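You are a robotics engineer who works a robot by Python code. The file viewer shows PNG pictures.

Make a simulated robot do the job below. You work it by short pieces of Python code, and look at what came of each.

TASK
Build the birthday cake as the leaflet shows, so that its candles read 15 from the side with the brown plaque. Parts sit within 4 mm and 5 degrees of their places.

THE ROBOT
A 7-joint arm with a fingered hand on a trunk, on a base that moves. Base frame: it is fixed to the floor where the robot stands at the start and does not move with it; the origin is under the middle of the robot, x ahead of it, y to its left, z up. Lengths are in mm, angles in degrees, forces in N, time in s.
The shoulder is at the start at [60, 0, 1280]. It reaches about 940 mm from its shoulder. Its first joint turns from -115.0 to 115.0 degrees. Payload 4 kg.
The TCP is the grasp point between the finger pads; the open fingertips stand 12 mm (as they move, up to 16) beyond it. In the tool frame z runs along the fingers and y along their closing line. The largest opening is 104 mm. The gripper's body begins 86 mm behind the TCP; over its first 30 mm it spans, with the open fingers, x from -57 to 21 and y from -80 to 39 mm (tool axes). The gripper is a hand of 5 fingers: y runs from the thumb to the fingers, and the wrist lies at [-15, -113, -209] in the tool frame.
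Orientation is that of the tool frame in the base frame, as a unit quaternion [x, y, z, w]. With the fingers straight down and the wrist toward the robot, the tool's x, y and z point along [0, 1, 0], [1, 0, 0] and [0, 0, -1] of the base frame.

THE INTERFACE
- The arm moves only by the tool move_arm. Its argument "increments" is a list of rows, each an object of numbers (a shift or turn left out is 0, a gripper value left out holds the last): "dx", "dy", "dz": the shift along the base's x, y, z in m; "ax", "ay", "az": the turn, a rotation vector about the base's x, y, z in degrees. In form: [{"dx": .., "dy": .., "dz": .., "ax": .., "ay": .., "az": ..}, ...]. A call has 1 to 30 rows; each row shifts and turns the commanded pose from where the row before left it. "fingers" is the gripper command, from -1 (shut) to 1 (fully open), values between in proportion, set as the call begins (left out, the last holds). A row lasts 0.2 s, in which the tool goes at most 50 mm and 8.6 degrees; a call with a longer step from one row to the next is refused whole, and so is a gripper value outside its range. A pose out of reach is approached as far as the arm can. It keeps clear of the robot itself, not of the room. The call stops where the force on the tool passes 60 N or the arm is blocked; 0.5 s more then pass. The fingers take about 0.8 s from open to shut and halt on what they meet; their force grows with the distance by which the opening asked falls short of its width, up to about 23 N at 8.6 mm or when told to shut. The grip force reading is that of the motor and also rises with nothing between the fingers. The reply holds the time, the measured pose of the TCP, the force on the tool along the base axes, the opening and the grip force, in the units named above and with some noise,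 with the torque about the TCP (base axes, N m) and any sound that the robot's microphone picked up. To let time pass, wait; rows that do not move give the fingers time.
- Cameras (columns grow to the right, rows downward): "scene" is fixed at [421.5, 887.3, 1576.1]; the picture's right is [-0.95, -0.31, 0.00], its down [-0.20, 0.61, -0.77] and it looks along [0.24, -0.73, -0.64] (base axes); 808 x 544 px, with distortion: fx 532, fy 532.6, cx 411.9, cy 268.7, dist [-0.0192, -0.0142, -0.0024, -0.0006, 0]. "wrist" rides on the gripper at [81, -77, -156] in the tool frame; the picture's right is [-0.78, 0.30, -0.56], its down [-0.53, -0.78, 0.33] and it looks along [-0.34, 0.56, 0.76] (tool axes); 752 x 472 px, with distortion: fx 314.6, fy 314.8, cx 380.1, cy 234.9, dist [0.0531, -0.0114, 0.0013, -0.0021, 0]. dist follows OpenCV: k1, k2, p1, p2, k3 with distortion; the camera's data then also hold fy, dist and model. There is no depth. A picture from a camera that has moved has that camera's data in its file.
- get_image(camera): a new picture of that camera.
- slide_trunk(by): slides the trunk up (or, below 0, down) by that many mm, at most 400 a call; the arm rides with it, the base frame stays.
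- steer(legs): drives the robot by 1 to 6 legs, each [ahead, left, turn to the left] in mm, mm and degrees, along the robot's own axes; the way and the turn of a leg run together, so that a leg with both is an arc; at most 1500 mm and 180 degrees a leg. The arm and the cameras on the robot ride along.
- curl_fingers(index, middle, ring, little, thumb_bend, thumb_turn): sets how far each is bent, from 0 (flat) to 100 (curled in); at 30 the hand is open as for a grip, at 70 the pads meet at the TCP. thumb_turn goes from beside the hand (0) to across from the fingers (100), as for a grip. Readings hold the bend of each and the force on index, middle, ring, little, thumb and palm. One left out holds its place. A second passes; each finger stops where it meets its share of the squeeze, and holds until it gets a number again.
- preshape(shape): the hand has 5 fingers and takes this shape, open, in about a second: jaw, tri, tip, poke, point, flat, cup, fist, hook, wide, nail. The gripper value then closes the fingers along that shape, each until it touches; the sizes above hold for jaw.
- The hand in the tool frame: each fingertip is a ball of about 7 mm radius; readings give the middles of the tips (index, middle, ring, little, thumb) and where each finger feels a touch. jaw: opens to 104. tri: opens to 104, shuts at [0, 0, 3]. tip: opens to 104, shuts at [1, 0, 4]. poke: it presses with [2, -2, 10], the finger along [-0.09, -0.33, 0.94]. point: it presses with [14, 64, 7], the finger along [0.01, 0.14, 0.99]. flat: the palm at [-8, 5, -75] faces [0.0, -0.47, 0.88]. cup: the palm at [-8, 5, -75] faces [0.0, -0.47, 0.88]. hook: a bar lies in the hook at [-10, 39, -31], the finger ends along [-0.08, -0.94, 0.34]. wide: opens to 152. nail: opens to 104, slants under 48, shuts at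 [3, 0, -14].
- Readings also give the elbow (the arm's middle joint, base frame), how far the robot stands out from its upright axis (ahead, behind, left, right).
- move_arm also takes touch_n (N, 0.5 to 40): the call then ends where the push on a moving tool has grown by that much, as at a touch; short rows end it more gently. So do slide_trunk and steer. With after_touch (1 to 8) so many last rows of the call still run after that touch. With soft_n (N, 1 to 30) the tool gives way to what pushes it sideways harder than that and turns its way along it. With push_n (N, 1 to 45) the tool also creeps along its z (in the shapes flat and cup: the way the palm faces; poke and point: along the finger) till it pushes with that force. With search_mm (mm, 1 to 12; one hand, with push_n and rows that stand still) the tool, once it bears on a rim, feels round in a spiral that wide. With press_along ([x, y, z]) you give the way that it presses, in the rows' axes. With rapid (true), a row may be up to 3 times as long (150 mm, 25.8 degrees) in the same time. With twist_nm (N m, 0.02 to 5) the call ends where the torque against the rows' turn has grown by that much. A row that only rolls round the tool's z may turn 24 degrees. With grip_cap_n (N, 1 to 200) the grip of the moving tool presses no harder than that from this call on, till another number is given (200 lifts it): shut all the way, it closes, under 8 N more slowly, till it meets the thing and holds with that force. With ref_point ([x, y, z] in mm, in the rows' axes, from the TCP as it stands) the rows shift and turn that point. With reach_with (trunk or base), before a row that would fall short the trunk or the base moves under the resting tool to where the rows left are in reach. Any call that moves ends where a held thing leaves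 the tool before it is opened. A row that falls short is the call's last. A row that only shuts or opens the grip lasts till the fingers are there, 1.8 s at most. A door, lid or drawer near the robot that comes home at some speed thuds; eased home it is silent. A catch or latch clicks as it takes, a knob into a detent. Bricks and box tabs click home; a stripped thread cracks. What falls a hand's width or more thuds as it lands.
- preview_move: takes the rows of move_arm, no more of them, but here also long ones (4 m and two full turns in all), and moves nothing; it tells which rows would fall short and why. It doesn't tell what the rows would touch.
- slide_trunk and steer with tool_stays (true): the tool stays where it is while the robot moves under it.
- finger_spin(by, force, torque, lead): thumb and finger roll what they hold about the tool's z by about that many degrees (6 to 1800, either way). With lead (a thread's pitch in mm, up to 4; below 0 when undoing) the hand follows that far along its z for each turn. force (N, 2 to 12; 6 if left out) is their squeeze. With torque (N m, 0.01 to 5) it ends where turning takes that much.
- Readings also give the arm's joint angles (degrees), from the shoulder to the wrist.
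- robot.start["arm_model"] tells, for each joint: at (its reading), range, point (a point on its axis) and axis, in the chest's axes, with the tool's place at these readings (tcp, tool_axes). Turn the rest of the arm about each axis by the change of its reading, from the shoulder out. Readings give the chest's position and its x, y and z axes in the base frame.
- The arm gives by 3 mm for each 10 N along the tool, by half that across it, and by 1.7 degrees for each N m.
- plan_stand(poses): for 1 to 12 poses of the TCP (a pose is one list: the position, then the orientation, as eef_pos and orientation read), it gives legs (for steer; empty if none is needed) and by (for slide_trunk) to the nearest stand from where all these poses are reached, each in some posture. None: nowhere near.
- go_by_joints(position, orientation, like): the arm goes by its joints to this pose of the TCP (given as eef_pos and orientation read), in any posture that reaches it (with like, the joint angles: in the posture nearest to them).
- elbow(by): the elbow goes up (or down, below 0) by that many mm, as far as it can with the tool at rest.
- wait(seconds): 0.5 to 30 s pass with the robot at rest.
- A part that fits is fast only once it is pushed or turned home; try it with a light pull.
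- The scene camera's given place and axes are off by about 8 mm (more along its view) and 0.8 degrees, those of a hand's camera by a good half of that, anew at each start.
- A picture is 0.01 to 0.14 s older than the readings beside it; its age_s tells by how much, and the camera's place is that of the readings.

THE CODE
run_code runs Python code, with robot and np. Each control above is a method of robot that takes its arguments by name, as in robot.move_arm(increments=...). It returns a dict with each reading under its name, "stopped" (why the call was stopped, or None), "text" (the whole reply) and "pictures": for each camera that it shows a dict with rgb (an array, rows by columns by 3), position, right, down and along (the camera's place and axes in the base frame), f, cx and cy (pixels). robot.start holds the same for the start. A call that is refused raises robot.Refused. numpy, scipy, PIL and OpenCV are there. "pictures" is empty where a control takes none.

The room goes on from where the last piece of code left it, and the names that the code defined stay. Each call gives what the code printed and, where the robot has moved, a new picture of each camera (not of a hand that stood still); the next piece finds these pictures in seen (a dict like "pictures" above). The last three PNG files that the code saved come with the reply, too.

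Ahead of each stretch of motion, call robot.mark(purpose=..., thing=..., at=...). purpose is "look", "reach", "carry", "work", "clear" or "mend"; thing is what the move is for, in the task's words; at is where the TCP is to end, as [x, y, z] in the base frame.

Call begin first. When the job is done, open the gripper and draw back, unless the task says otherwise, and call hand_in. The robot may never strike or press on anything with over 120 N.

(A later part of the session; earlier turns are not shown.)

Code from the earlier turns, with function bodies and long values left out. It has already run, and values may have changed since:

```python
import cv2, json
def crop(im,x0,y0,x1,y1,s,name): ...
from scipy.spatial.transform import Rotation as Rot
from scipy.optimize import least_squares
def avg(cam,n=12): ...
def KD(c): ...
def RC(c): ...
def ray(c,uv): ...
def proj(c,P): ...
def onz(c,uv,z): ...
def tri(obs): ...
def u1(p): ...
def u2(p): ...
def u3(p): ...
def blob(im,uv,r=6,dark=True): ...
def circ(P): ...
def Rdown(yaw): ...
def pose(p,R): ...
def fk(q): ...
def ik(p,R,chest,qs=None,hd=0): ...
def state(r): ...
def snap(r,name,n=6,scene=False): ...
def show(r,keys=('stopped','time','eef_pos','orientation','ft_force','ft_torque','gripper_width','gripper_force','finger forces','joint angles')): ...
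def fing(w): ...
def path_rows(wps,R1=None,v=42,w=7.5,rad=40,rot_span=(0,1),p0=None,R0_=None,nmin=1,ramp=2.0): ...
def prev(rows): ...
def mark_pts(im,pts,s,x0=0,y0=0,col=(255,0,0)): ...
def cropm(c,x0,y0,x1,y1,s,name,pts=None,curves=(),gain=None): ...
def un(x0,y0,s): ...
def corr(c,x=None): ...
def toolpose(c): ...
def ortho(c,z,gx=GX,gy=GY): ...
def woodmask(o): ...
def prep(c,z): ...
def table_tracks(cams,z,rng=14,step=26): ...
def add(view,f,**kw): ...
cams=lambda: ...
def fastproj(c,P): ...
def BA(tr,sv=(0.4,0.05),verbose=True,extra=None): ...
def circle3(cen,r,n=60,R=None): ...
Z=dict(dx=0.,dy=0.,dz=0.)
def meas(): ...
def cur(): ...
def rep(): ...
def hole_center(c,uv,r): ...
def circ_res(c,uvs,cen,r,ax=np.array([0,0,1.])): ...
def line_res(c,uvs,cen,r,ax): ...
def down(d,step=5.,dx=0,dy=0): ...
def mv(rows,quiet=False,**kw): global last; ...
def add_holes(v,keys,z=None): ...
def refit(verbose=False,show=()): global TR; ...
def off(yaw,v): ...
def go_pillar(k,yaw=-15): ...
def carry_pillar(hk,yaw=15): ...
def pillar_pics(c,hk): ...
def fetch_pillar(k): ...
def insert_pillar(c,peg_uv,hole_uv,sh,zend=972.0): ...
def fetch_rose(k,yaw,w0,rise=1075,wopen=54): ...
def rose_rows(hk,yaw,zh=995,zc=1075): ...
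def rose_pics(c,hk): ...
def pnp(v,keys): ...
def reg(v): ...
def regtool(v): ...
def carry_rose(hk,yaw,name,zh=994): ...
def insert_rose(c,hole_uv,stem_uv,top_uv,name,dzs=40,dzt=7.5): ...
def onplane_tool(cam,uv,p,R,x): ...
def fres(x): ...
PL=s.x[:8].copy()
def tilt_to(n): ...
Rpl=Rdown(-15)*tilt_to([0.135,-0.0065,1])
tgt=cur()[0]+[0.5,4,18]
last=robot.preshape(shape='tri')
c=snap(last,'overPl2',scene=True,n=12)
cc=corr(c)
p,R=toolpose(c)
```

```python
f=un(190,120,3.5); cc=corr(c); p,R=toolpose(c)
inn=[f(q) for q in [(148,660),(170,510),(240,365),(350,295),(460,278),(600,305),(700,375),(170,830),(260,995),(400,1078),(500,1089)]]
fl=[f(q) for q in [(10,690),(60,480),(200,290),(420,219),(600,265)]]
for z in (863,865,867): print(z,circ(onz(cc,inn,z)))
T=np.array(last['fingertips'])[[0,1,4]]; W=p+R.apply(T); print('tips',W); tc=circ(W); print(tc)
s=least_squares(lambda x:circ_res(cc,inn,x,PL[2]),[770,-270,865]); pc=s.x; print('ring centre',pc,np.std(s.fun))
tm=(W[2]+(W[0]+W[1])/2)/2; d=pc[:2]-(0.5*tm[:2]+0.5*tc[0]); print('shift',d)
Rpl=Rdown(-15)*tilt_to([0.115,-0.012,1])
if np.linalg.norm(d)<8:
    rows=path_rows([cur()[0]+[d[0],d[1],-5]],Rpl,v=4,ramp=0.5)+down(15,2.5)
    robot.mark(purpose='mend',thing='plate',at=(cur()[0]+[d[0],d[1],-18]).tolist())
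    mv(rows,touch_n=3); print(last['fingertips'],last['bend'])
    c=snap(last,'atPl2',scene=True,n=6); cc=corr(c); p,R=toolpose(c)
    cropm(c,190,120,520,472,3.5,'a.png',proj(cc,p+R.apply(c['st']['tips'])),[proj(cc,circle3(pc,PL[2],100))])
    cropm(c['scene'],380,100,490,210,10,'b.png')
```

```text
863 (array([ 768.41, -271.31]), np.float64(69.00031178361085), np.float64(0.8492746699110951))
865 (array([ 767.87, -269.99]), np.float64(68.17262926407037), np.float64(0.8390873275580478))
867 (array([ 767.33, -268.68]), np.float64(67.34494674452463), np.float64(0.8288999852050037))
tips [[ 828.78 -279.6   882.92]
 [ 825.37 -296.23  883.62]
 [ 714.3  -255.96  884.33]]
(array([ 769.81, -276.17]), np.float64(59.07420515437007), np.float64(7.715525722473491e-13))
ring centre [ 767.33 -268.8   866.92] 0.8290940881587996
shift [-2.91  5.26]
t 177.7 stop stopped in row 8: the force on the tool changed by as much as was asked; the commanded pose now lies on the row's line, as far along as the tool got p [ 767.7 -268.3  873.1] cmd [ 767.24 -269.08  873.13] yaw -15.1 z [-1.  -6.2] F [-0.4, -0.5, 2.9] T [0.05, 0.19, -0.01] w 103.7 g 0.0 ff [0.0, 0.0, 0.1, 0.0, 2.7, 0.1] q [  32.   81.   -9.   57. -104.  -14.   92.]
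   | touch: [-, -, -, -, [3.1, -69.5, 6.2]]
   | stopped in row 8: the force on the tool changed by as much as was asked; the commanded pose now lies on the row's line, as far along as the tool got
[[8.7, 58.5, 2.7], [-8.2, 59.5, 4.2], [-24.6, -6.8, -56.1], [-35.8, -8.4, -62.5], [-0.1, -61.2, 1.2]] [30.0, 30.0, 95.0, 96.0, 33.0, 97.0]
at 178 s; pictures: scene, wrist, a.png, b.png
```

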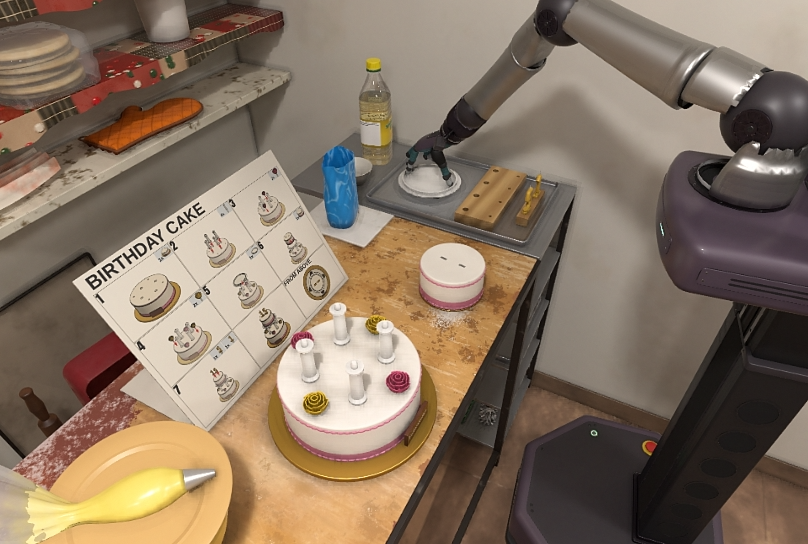

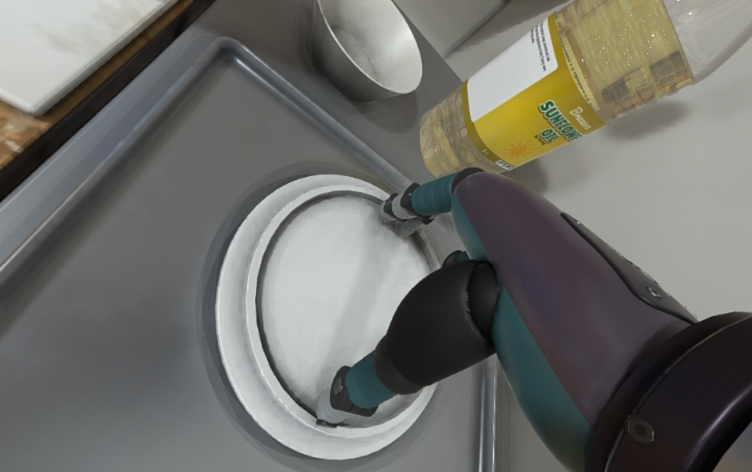

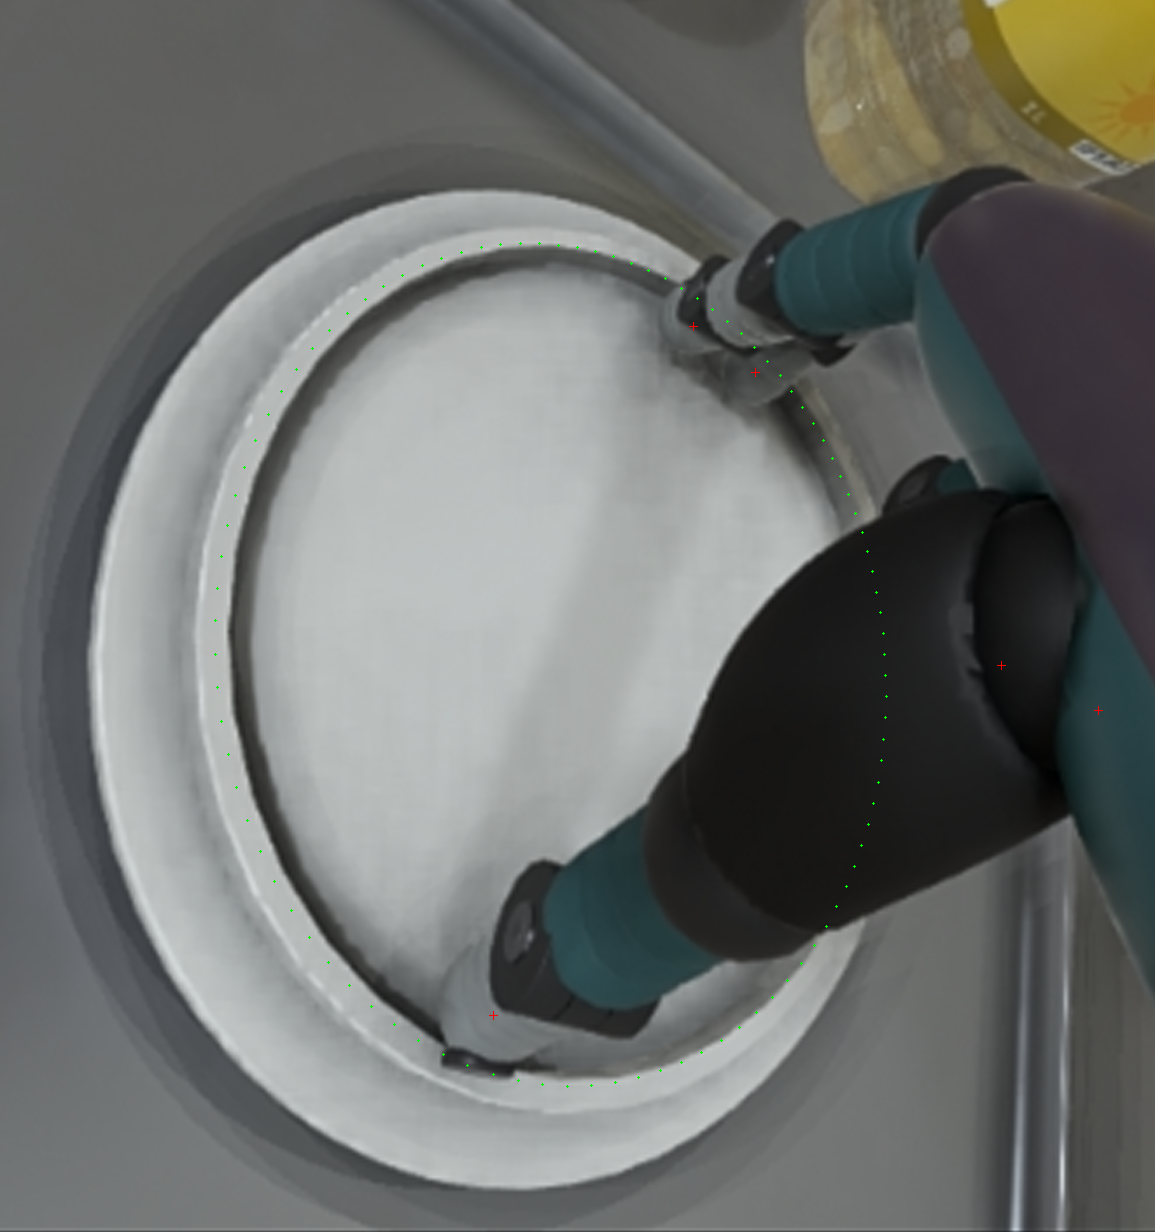

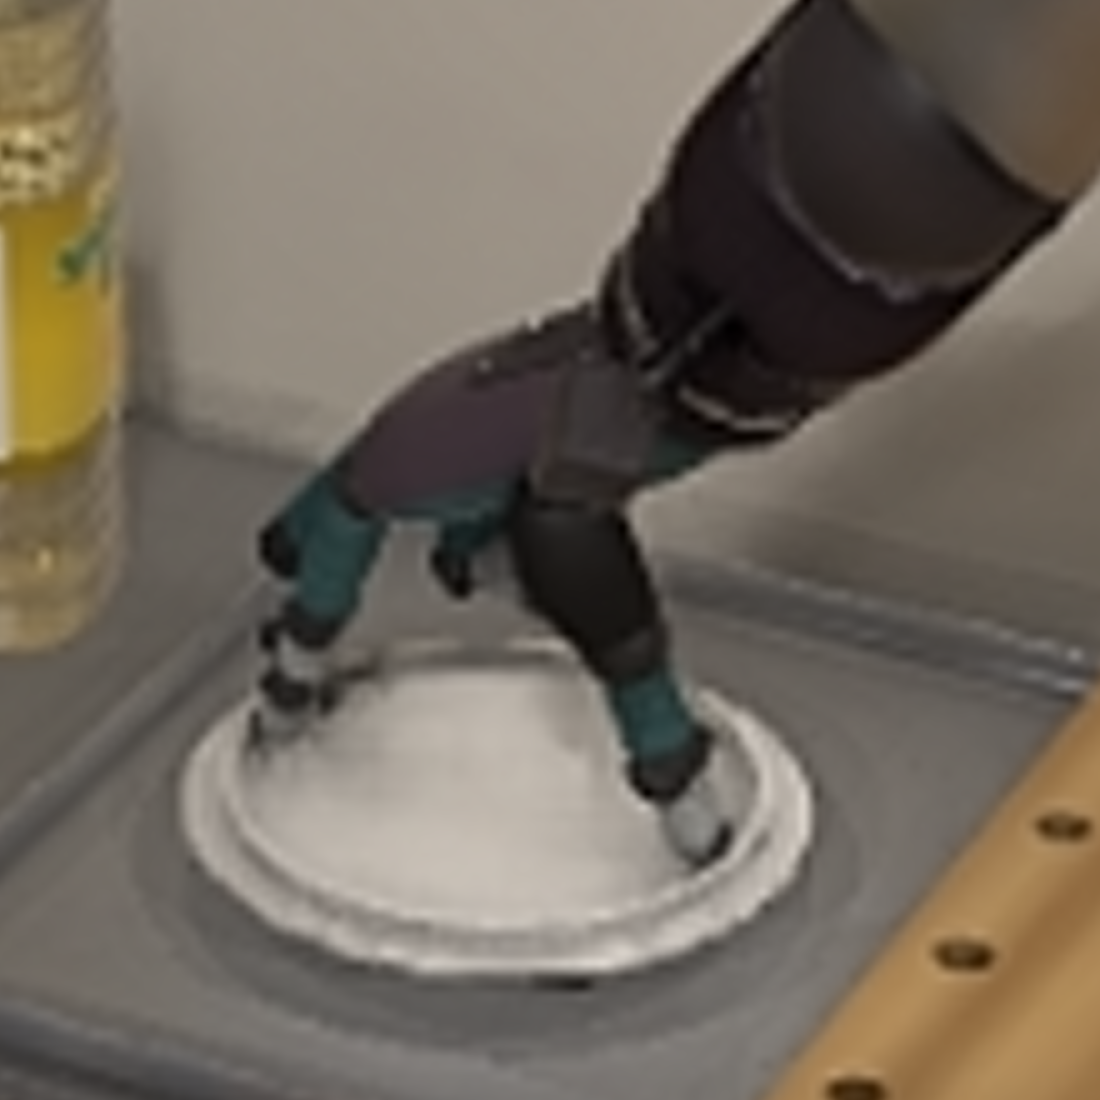

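```python
robot.mark(purpose='mend',thing='plate',at=(cur()[0]+[0.8,-1,-5]).tolist())
mv([dict(dx=0.0008,dy=-0.001,dz=.002),Z],fingers=fing(96)); print(last['fingertips'])
mv(down(9,1.5),touch_n=3); print(last['fingertips'],last['bend'])
c=snap(last,'atPl3',scene=True,n=6); cc=corr(c); p,R=toolpose(c)
cropm(c,190,120,520,472,3.5,'a.png',proj(cc,p+R.apply(c['st']['tips'])),[proj(cc,circle3(pc,PL[2],100))])
```

```text
t 178.6 stop None p [ 767.7 -268.4  872.8] cmd [ 768.04 -270.08  875.13] yaw -14.9 z [-0.7 -6.2] F [-0.5, 0.5, -0.1] T [-0.01, 0.01, -0.01] w 97.2 g 0.0 ff [0.0, 0.1, 0.1, 0.0, 0.1, 0.0] q [  32.   81.   -9.   57. -104.  -14.   92.]
[[8.3, 54.7, 4.2], [-9.4, 53.3, 4.3], [-24.6, -6.8, -56.1], [-37.2, -8.0, -62.1], [-0.1, -55.5, 3.0]]
t 180.5 stop stopped in row 6: the force on the tool changed by as much as was asked; the commanded pose now lies on the row's line, as far along as the tool got p [ 767.9 -268.4  869.6] cmd [ 768.04 -270.08  869.59] yaw -14.9 z [-0.6 -6.2] F [0.2, -0.9, 1.3] T [0.0, 0.0, 0.0] w 96.8 g 0.0 ff [1.0, 0.0, 0.0, 0.1, 0.7, 0.0] q [  32.   81.   -9.   56. -104.  -14.   92.]
   | touch: [[8.3, 52.7, 10.8], -, -, -, [1.0, -56.1, 9.9]]
   | stopped in row 6: the force on the tool changed by as much as was asked; the commanded pose now lies on the row's line, as far along as the tool got
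[[8.2, 52.8, 5.2], [-9.5, 55.2, 3.9], [-24.6, -6.8, -56.1], [-37.2, -8.0, -62.1], [-0.1, -55.5, 3.0]] [33.0, 33.0, 95.0, 96.0, 33.0, 98.0]
at 181 s; pictures: scene, wrist, a.png
```

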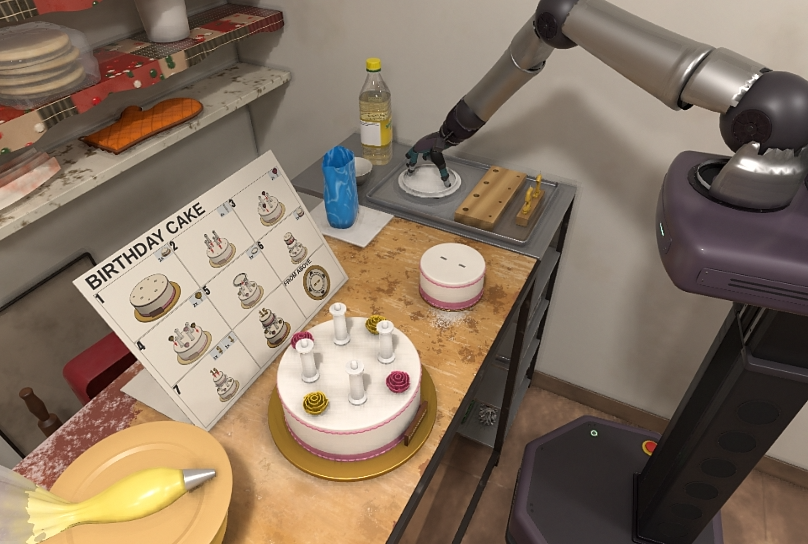

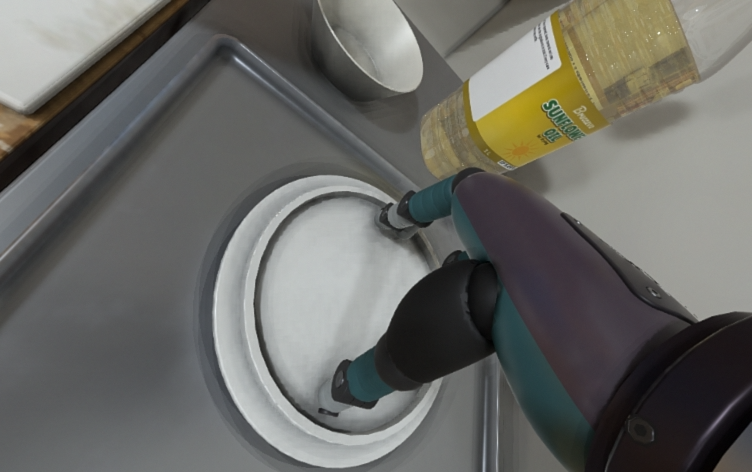

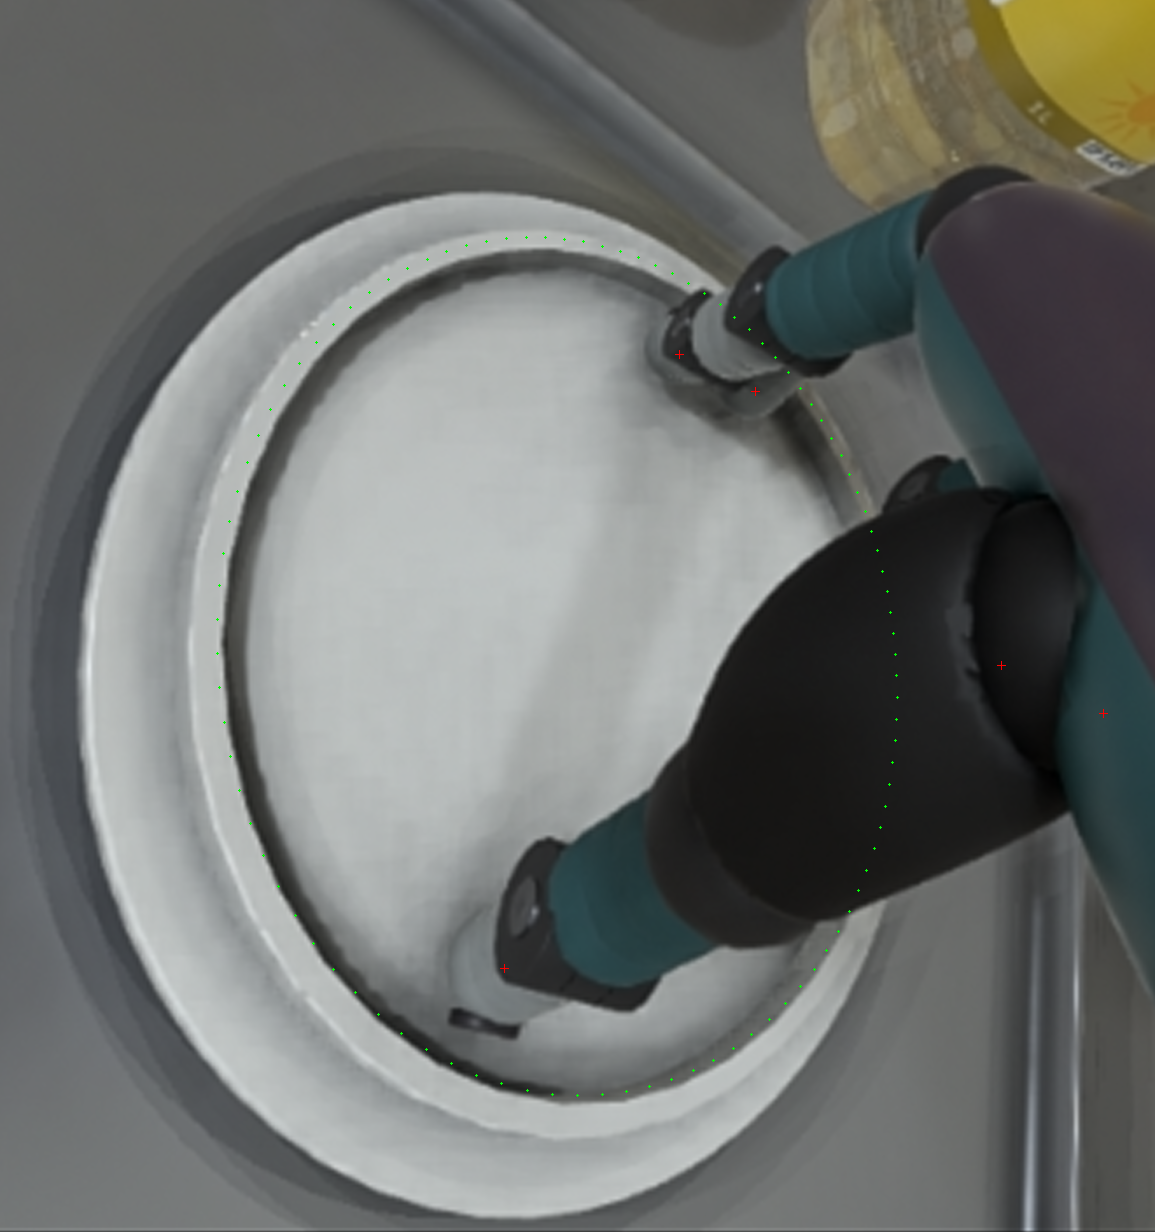

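```python
robot.mark(purpose='mend',thing='plate',at=(cur()[0]+[0,0,-1.5]).tolist())
mv([dict(dx=0.,dy=0.,dz=-.0007),dict(dx=0.,dy=0.,dz=-.0008),Z],fingers=1); print(last['fingertips'],last['bend'])
last=robot.curl_fingers(index=20,middle=22); rep(); print(last['fingertips'],last['bend'])
c=snap(last,'gPl4',scene=True,n=6); cc=corr(c); p,R=toolpose(c)
cropm(c,190,120,520,472,3.5,'a.png',proj(cc,p+R.apply(c['st']['tips'])),[proj(cc,circle3(pc,PL[2],100))])
cropm(c['scene'],380,100,490,210,10,'b.png')
```

```text
t 182.4 stop None p [ 768.9 -268.3  868.9] cmd [ 768.04 -270.08  868.09] yaw -14.9 z [-0.7 -6.2] F [0.0, -0.4, 3.2] T [0.0, 0.0, 0.03] w 102.0 g 0.0 ff [0.8, 0.9, 0.0, 0.0, 1.1, 0.0] q [  32.   82.   -9.   56. -104.  -14.   91.]
   | touch: [[8.9, 56.0, 9.1], [-4.6, 61.0, 11.0], -, -, [2.1, -62.8, 8.6]]
[[7.9, 57.6, 3.5], [-9.3, 58.0, 2.4], [-24.6, -6.8, -56.1], [-37.2, -8.0, -62.1], [0.6, -60.2, 1.9]] [31.0, 30.0, 95.0, 96.0, 30.0, 97.0]
t 183.9 stop None p [ 768.4 -268.3  869.4] cmd [ 768.04 -270.08  868.09] yaw -14.9 z [-0.6 -6.2] F [-0.9, 1.8, 4.8] T [-0.02, 0.07, 0.04] w 107.5 g 7.1 ff [0.0, 7.1, 0.1, 0.1, 7.7, 0.1] q [  32.   81.   -9.   56. -104.  -14.   91.]
   | mean force: [-0.68, 0.64, 3.68]
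   | touch: [-, [-12.0, 73.3, 6.0], -, -, [2.0, -60.2, 3.8]]
[[9.8, 67.5, -1.5], [-9.0, 67.9, 2.3], [-24.6, -6.8, -56.1], [-37.2, -8.0, -62.1], [-1.0, -54.2, 2.5]] [22.0, 25.0, 95.0, 96.0, 33.0, 98.0]
at 184 s; pictures: scene, wrist, a.png, b.png
```

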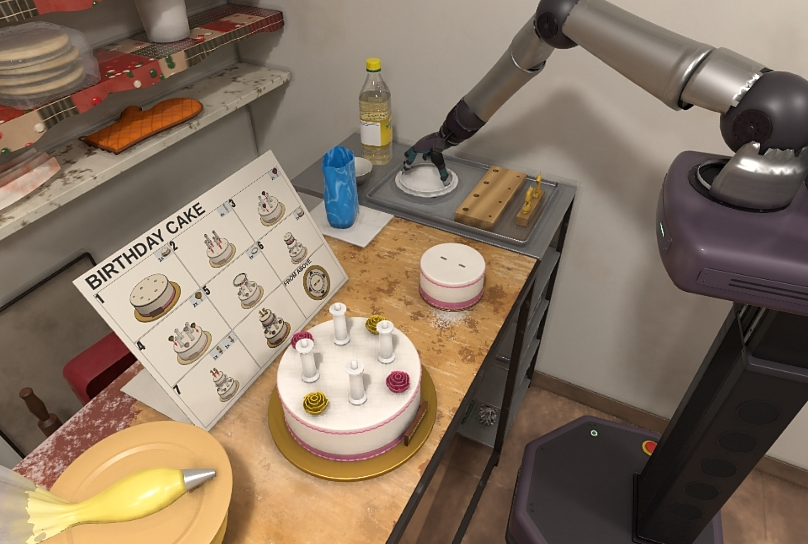

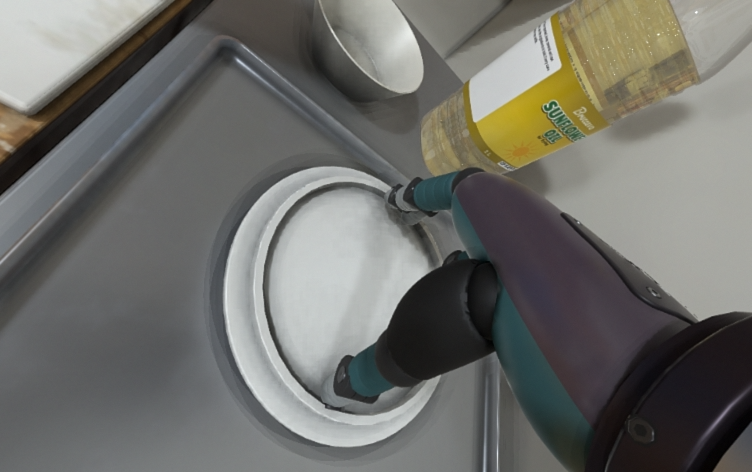

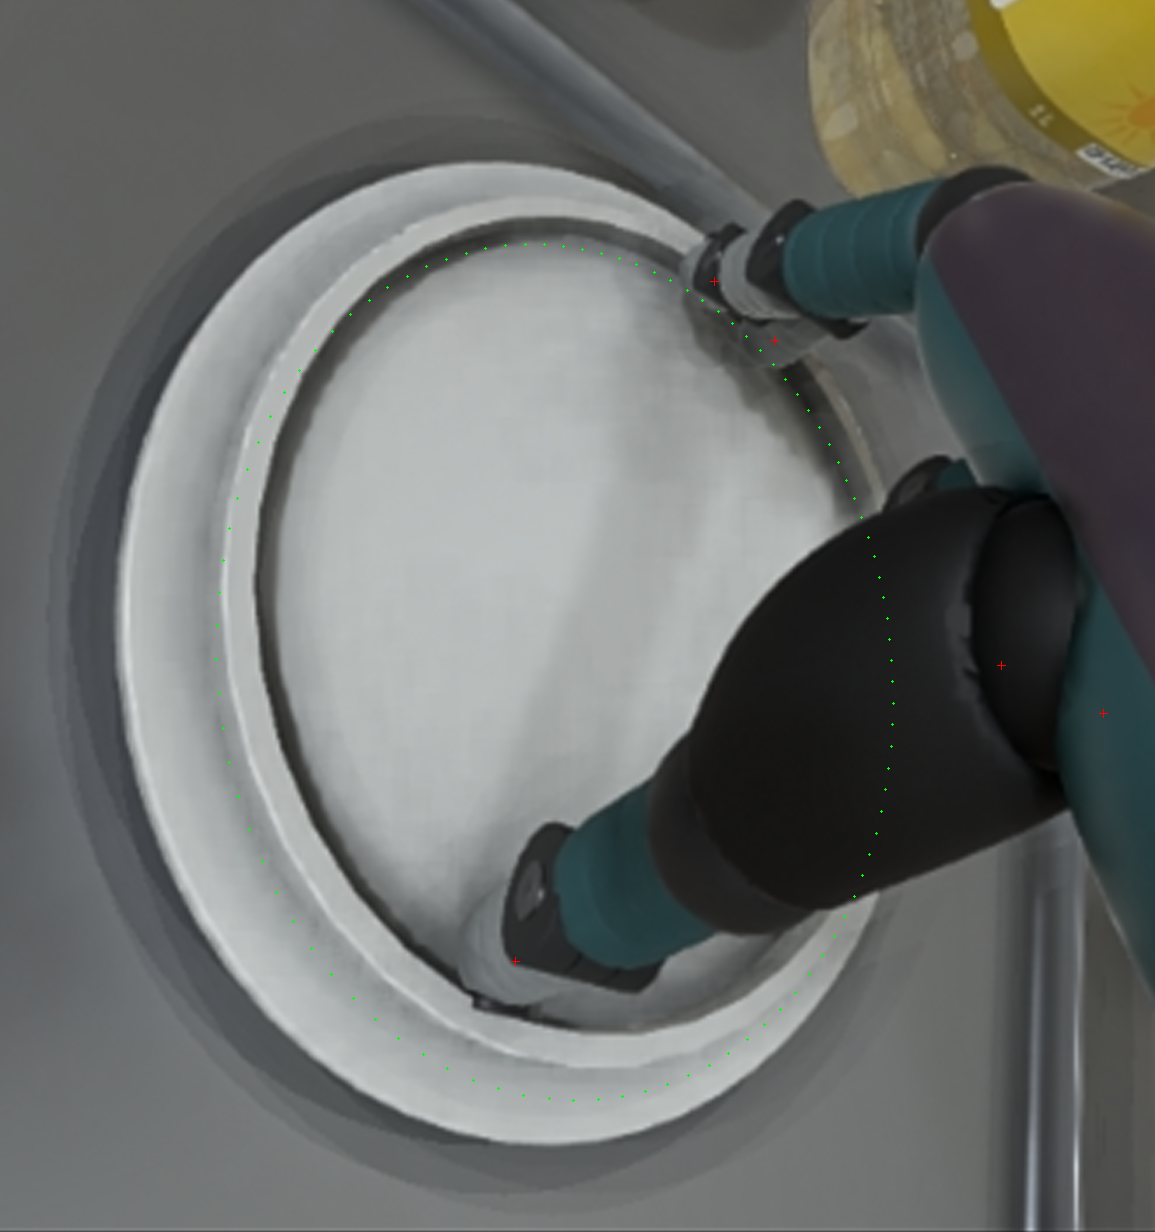

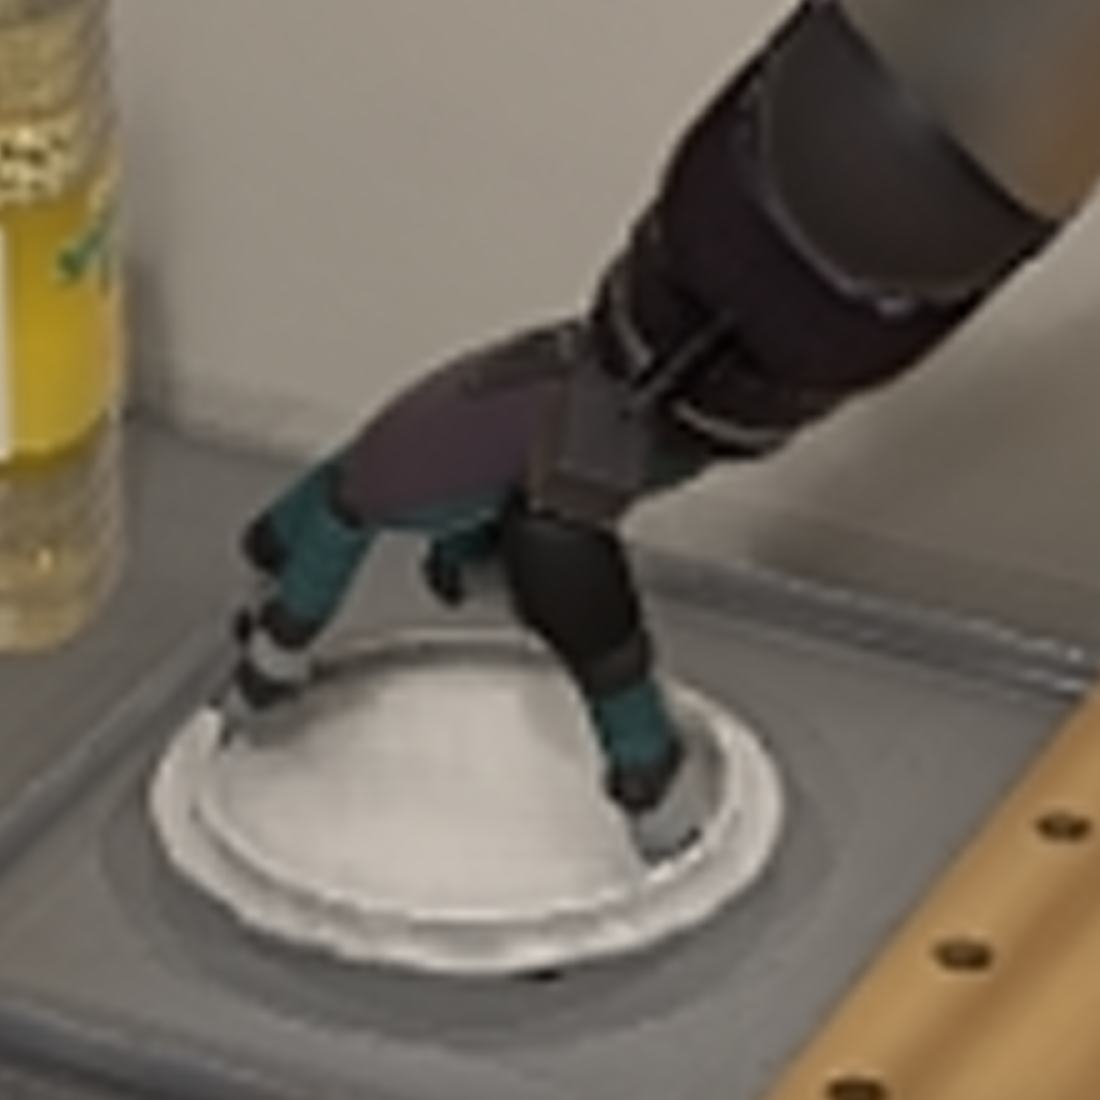

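```python
robot.mark(purpose='carry',thing='plate',at=(cur()[0]+[0,0,22]).tolist())
mv([dict(dx=0.,dy=0.,dz=d/1e3) for d in (2,3,4,5,5,3)]+[Z,Z,Z]); print(last['fingertips'],last['bend'])
c=snap(last,'lPl',scene=True,n=10); cc=corr(c); p,R=toolpose(c)
cropm(c,190,120,520,472,3.5,'a.png',proj(cc,p+R.apply(c['st']['tips'])))
cropm(c['scene'],380,100,490,210,10,'b.png')
```

```text
t 185.3 stop stopped in row 5: the held thing left the tool; the commanded pose is now the measured one p [ 767.5 -269.   878.3] cmd [ 767.5 -269.   878.3] yaw -14.9 z [-0.7 -6.2] F [0.2, 0.6, -0.4] T [0.02, -0.02, 0.01] w 117.5 g 0.0 ff [0.0, 0.1, 0.1, 0.1, 0.0, 0.1] q [  31.   80.  -10.   58. -103.  -14.   92.]
   | stopped in row 5: the held thing left the tool; the commanded pose is now the measured one
[[8.0, 72.6, -3.8], [-10.9, 71.5, 2.3], [-24.6, -6.8, -56.1], [-37.2, -8.0, -62.1], [0.0, -60.2, 1.7]] [20.0, 22.0, 95.0, 96.0, 30.0, 97.0]
at 185 s; pictures: scene, wrist, a.png, b.png
```

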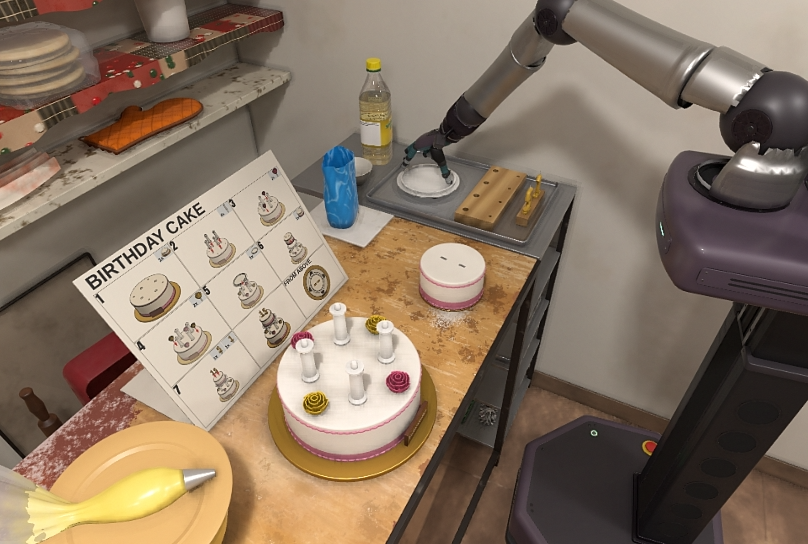

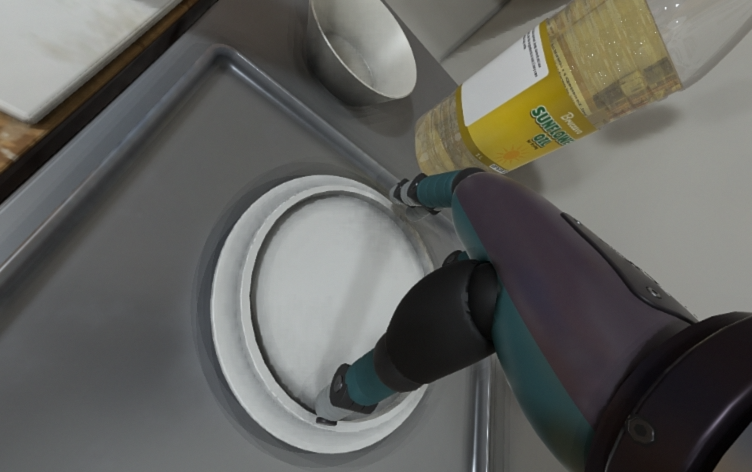

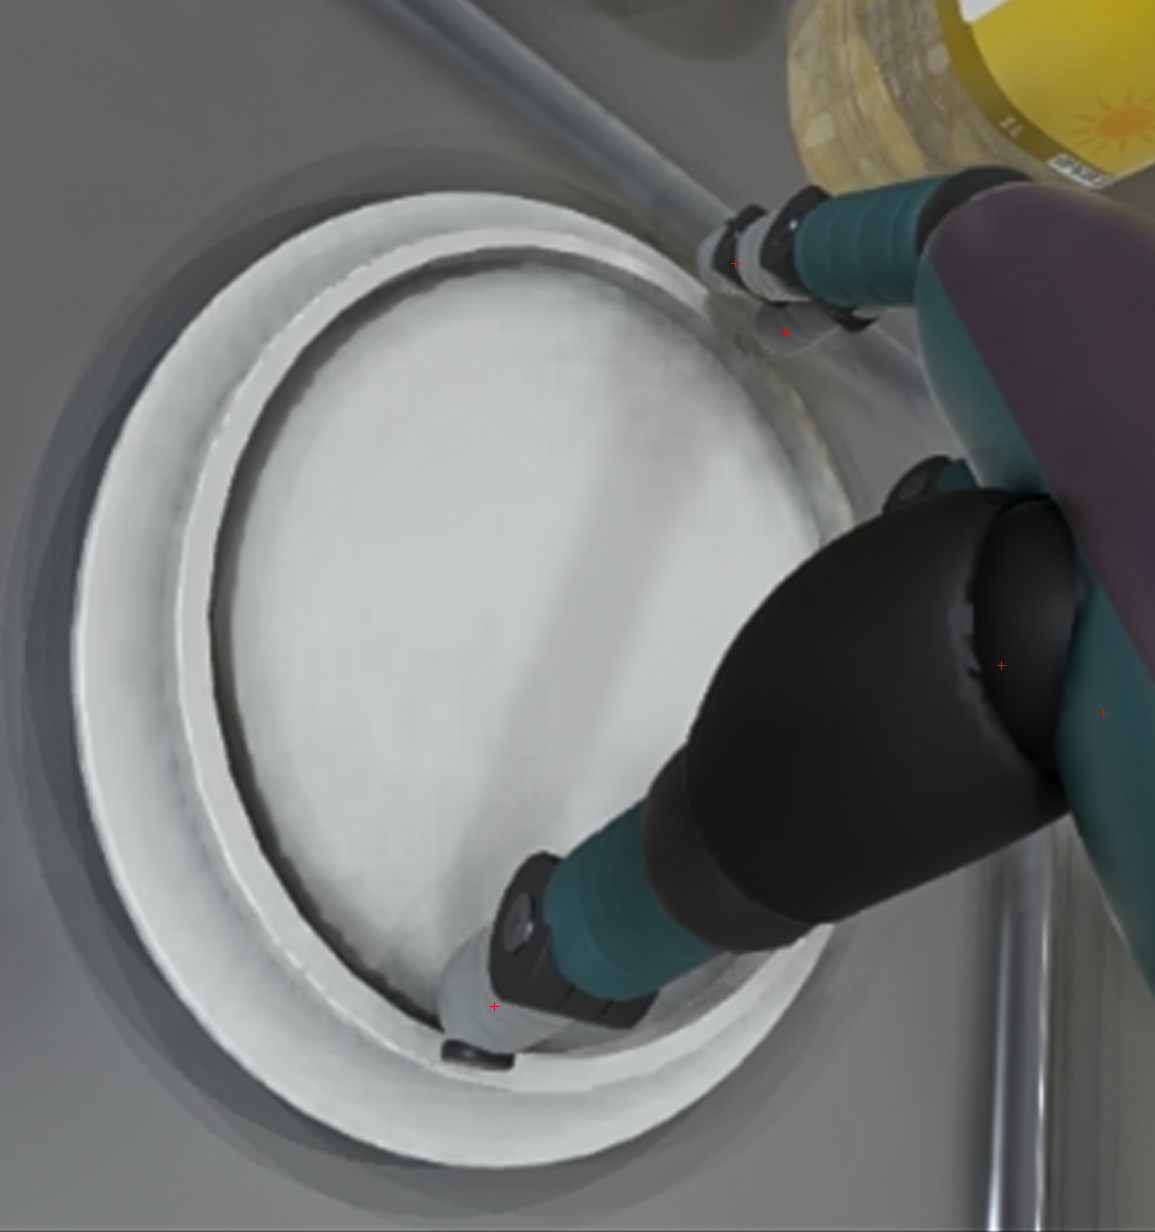

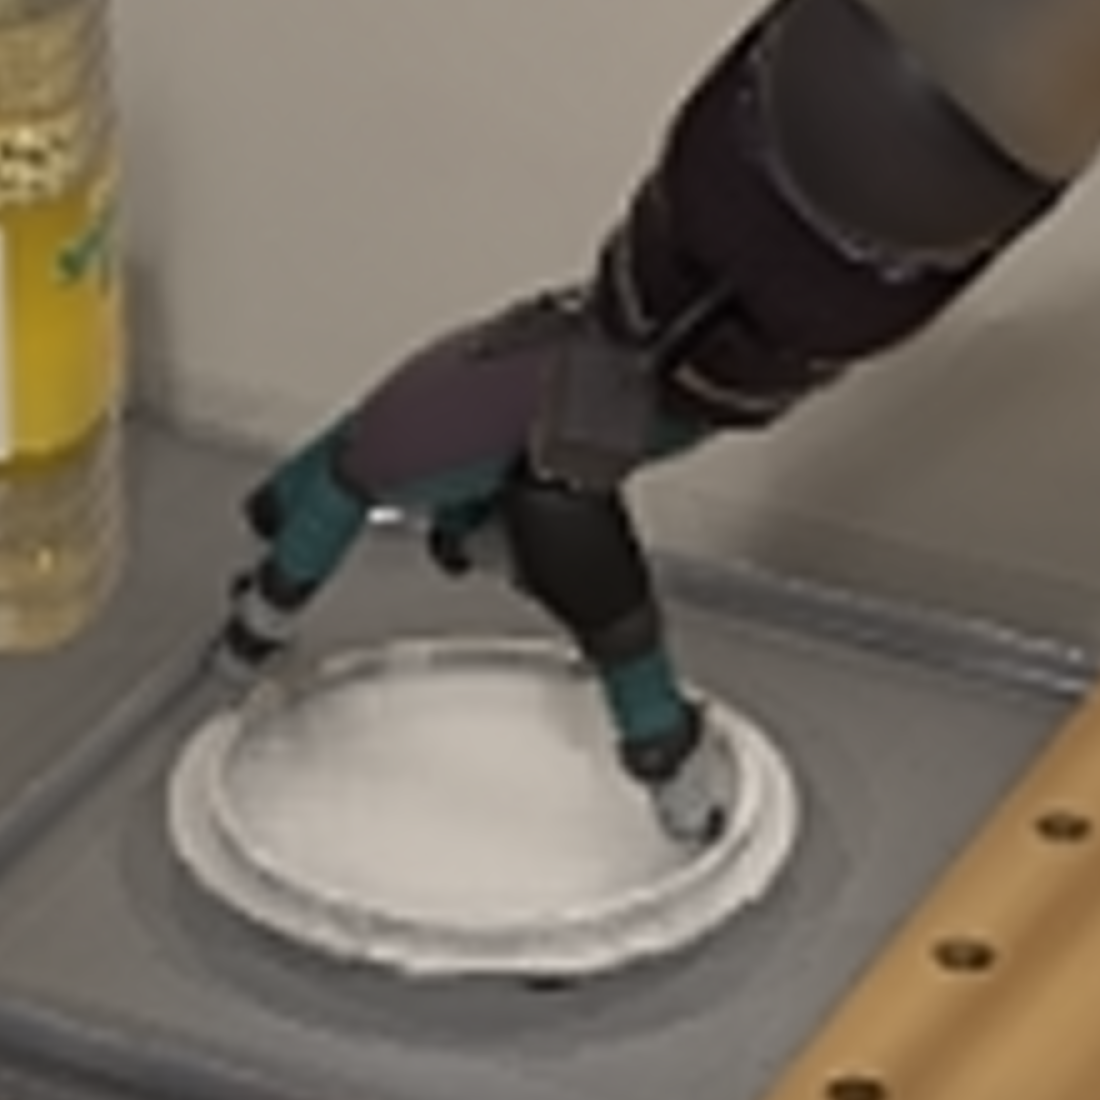

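```python
f=un(190,120,3.5); cc=corr(c); p,R=toolpose(c)
def snap_edge(v,uvs,cen_uv,sign,rng=4):
    g=cv2.GaussianBlur(v['f32'].mean(2),(0,0),0.7); out=[]
    from scipy.ndimage import map_coordinates
    for u,n in zip(uvs,cen_uv):
        t=np.arange(-rng,rng+.01,.1); q=u+t[:,None]*n; pr=map_coordinates(g,[q[:,1],q[:,0]],order=3); d=np.gradient(pr,.1)*sign; k=np.argmax(d)
        out.append((*q[k],d[k] if 0<k<len(t)-1 else 0))
    return np.array(out)
def edge_circle(v,cam,cen,r,sign,az,ax=None,rng=4,thr=6):
    Rr=Rot.identity() if ax is None else tilt_to(ax).inv() if np.linalg.norm(ax[:2])>1e-6 else Rot.identity()
    a=np.radians(az); e=Rr.apply(np.c_[np.cos(a),np.sin(a),0*a]); t=Rr.apply(np.c_[-np.sin(a),np.cos(a),0*a])
    u=proj(cam,cen+r*e); tt=proj(cam,cen+r*e+t*.5)-u; n=np.c_[tt[:,1],-tt[:,0]]; n/=np.linalg.norm(n,axis=1)[:,None]
    n*=np.sign(np.sum(n*(proj(cam,cen+(r+1)*e)-u),1))[:,None]
    H,W=v['rgb'].shape[:2]; ok=(u[:,0]>6)&(u[:,0]<W-6)&(u[:,1]>6)&(u[:,1]<H-6)
    o=snap_edge(v,u[ok],n[ok],sign,rng); return o[o[:,2]>thr,:2]
inn=[f(q) for q in [(210,610),(235,465),(310,335),(400,268),(500,246),(620,280),(228,760),(300,915),(400,1010),(560,1054)]]
s=least_squares(lambda x:circ_res(cc,inn,x,PL[2]),[770,-270,865]); pc=s.x; print(pc,np.std(s.fun))
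e1=edge_circle(c,cc,pc,PL[2],+1,np.r_[5:150:4,175:200:4]); e2=edge_circle(c,cc,pc-[0,0,7],82,-1,np.r_[5:215:4],rng=6)
for z in (865,866,867): print(z,circ(onz(cc,e1,z)),circ(onz(cc,e2,z-8)),circ(onz(cc,e2,z-7)))
cropm(c,190,120,520,472,3.5,'a.png',np.r_[e1,e2])
cs=corr(c['scene'])
cropm(c['scene'],392,155,468,205,16,'b.png',None,[proj(cs,circle3(pc-[0,0,7],82,80))],gain=(40,230))
```

```text
[ 770.97 -270.69  863.85] 0.699667128478761
865 (array([ 771.07, -271.24]), np.float64(67.82257928371979), np.float64(0.3882286996742464)) (array([ 770.93, -271.52]), np.float64(82.53962343473485), np.float64(0.12405760798790634)) (array([ 770.62, -270.85]), np.float64(82.04129156134908), np.float64(0.12330861183764646))
866 (array([ 770.74, -270.55]), np.float64(67.39231988474181), np.float64(0.38576581712463026)) (array([ 770.62, -270.85]), np.float64(82.04129156134908), np.float64(0.12330861183764646)) (array([ 770.31, -270.19]), np.float64(81.54295968796387), np.float64(0.1225596156873863))
867 (array([ 770.41, -269.85]), np.float64(66.96206048576734), np.float64(0.38330293457503384)) (array([ 770.31, -270.19]), np.float64(81.54295968796387), np.float64(0.1225596156873863)) (array([ 770.  , -269.52]), np.float64(81.04462781457491), np.float64(0.12181061953712663))
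at 185 s; pictures: a.png, b.png
```

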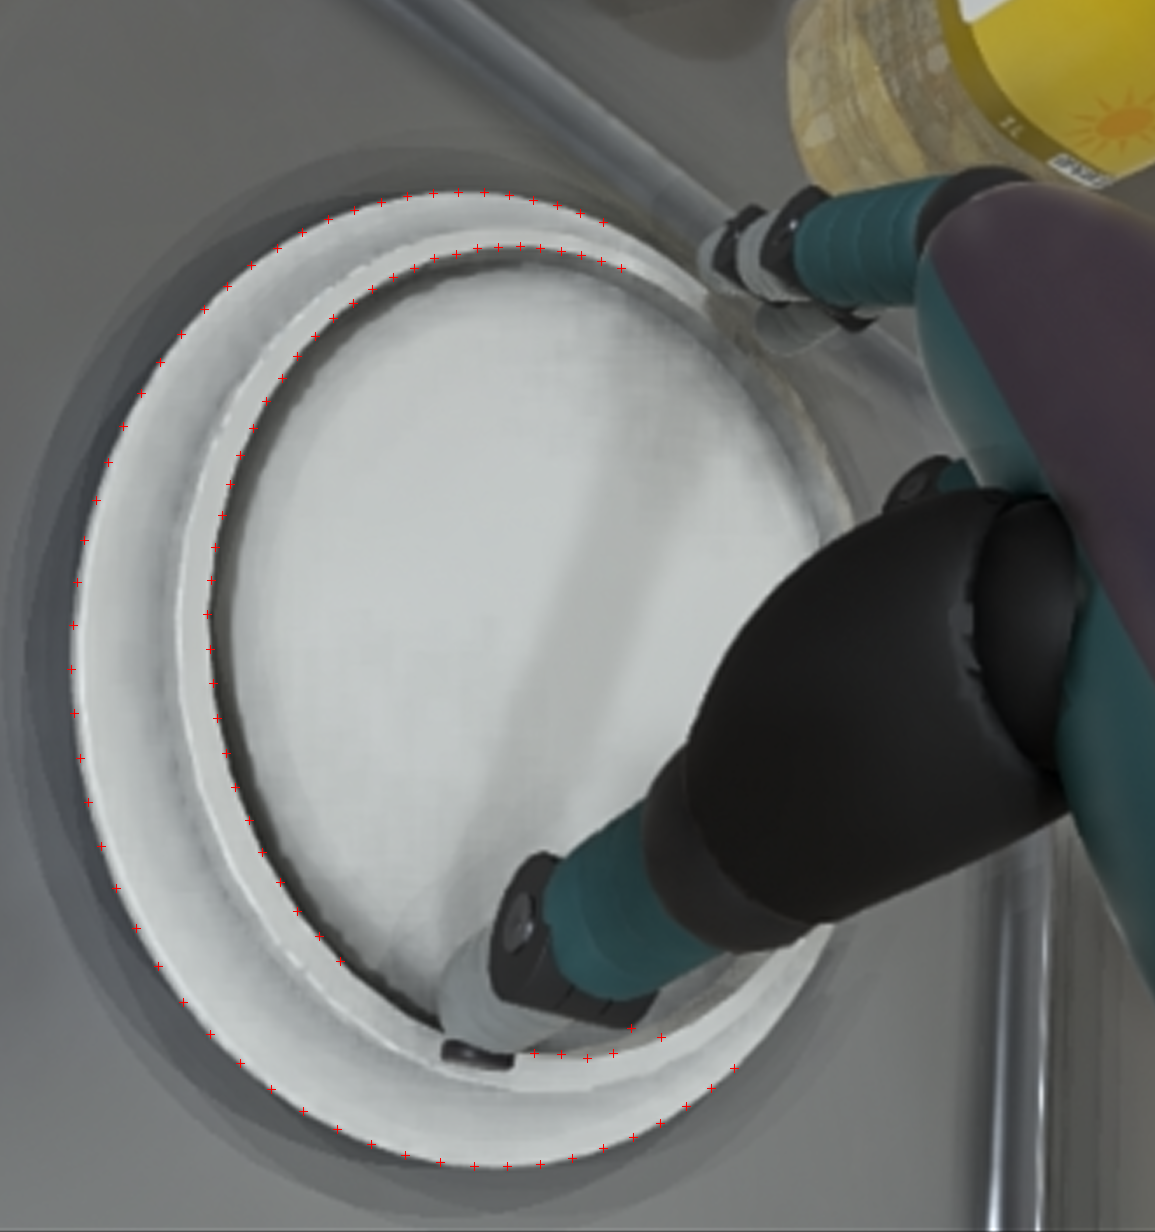

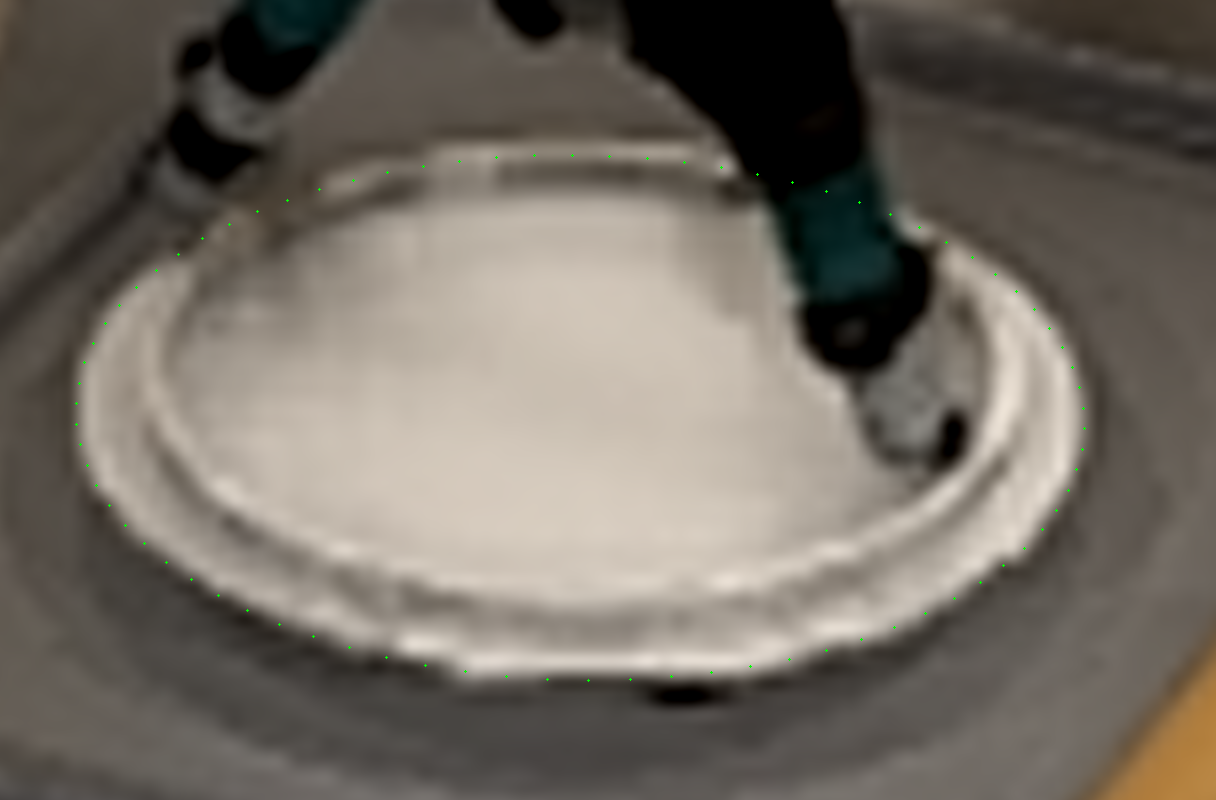

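```python
pc=np.array([770.5,-270.5,866.]); yw=-30
Rb=Rdown(yw)*Rot.from_euler('x',-22,degrees=True)
G=pc-74.5*np.array([np.cos(np.radians(yw)),np.sin(np.radians(yw)),0]); G[2]=860
Gt=G-Rb.apply([0,-0.5,3.5]); print(Gt)
tgt=Gt+[0,0,20]
p=cur()[0]
rows=[dict(dx=0.,dy=0.,dz=.008)]+path_rows([[p[0]-10,p[1]+6,905],[tgt[0],tgt[1],905],tgt],Rb,p0=p+[0,0,8],v=20,w=5,rad=15,ramp=1.5,rot_span=(0.1,.9))
if 'every row is in reach' in prev(rows):
    robot.mark(purpose='mend',thing='plate',at=Gt.tolist())
    mv(rows,fingers=fing(26)); print(last['fingertips'],last['shape'])
    c=snap(last,'rimPl',scene=True,n=8); cc=corr(c); p,R=toolpose(c)
    print('tips',p+R.apply(c['st']['tips'][[0,1,4]]))
    cropm(c,190,60,520,400,3.5,'a.png',proj(cc,p+R.apply(c['st']['tips'])),[proj(cc,circle3(pc,PL[2],100)),proj(cc,circle3(pc-[0,0,7.5],82,100))])
    cropm(c['scene'],390,100,560,230,7,'b.png')
```

```text
[ 705.25 -232.83  863.43]
preview: every row is in reach
fingertips at the last pose, as now bent (base frame): [[766.0, -258.0, 913.0], [758.0, -276.0, 908.0], [669.0, -241.0, 931.0], [660.0, -249.0, 936.0], [658.0, -205.0, 858.0]]
t 187.9 stop None p [ 704.4 -232.4  882.8] cmd [ 705.25 -232.83  883.43] yaw -30.0 z [ 18.8 -10.6] F [0.1, -0.4, 0.6] T [0.01, 0.03, -0.01] w 26.9 g 0.0 ff [0.0, 0.0, 0.0, 0.0, 0.0, 0.0] q [ 19.  80. -24.  88.  -9. -46.  30.]
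[[8.2, 19.6, 3.8], [-9.1, 20.4, 4.0], [-24.9, -7.5, -55.0], [-36.4, -8.2, -61.9], [0.5, -20.3, 2.8]] tri
tips [[ 727.36 -235.8   886.2 ]
 [ 719.42 -251.19  886.24]
 [ 691.19 -223.76  872.08]]
at 188 s; pictures: scene, wrist, a.png, b.png
```

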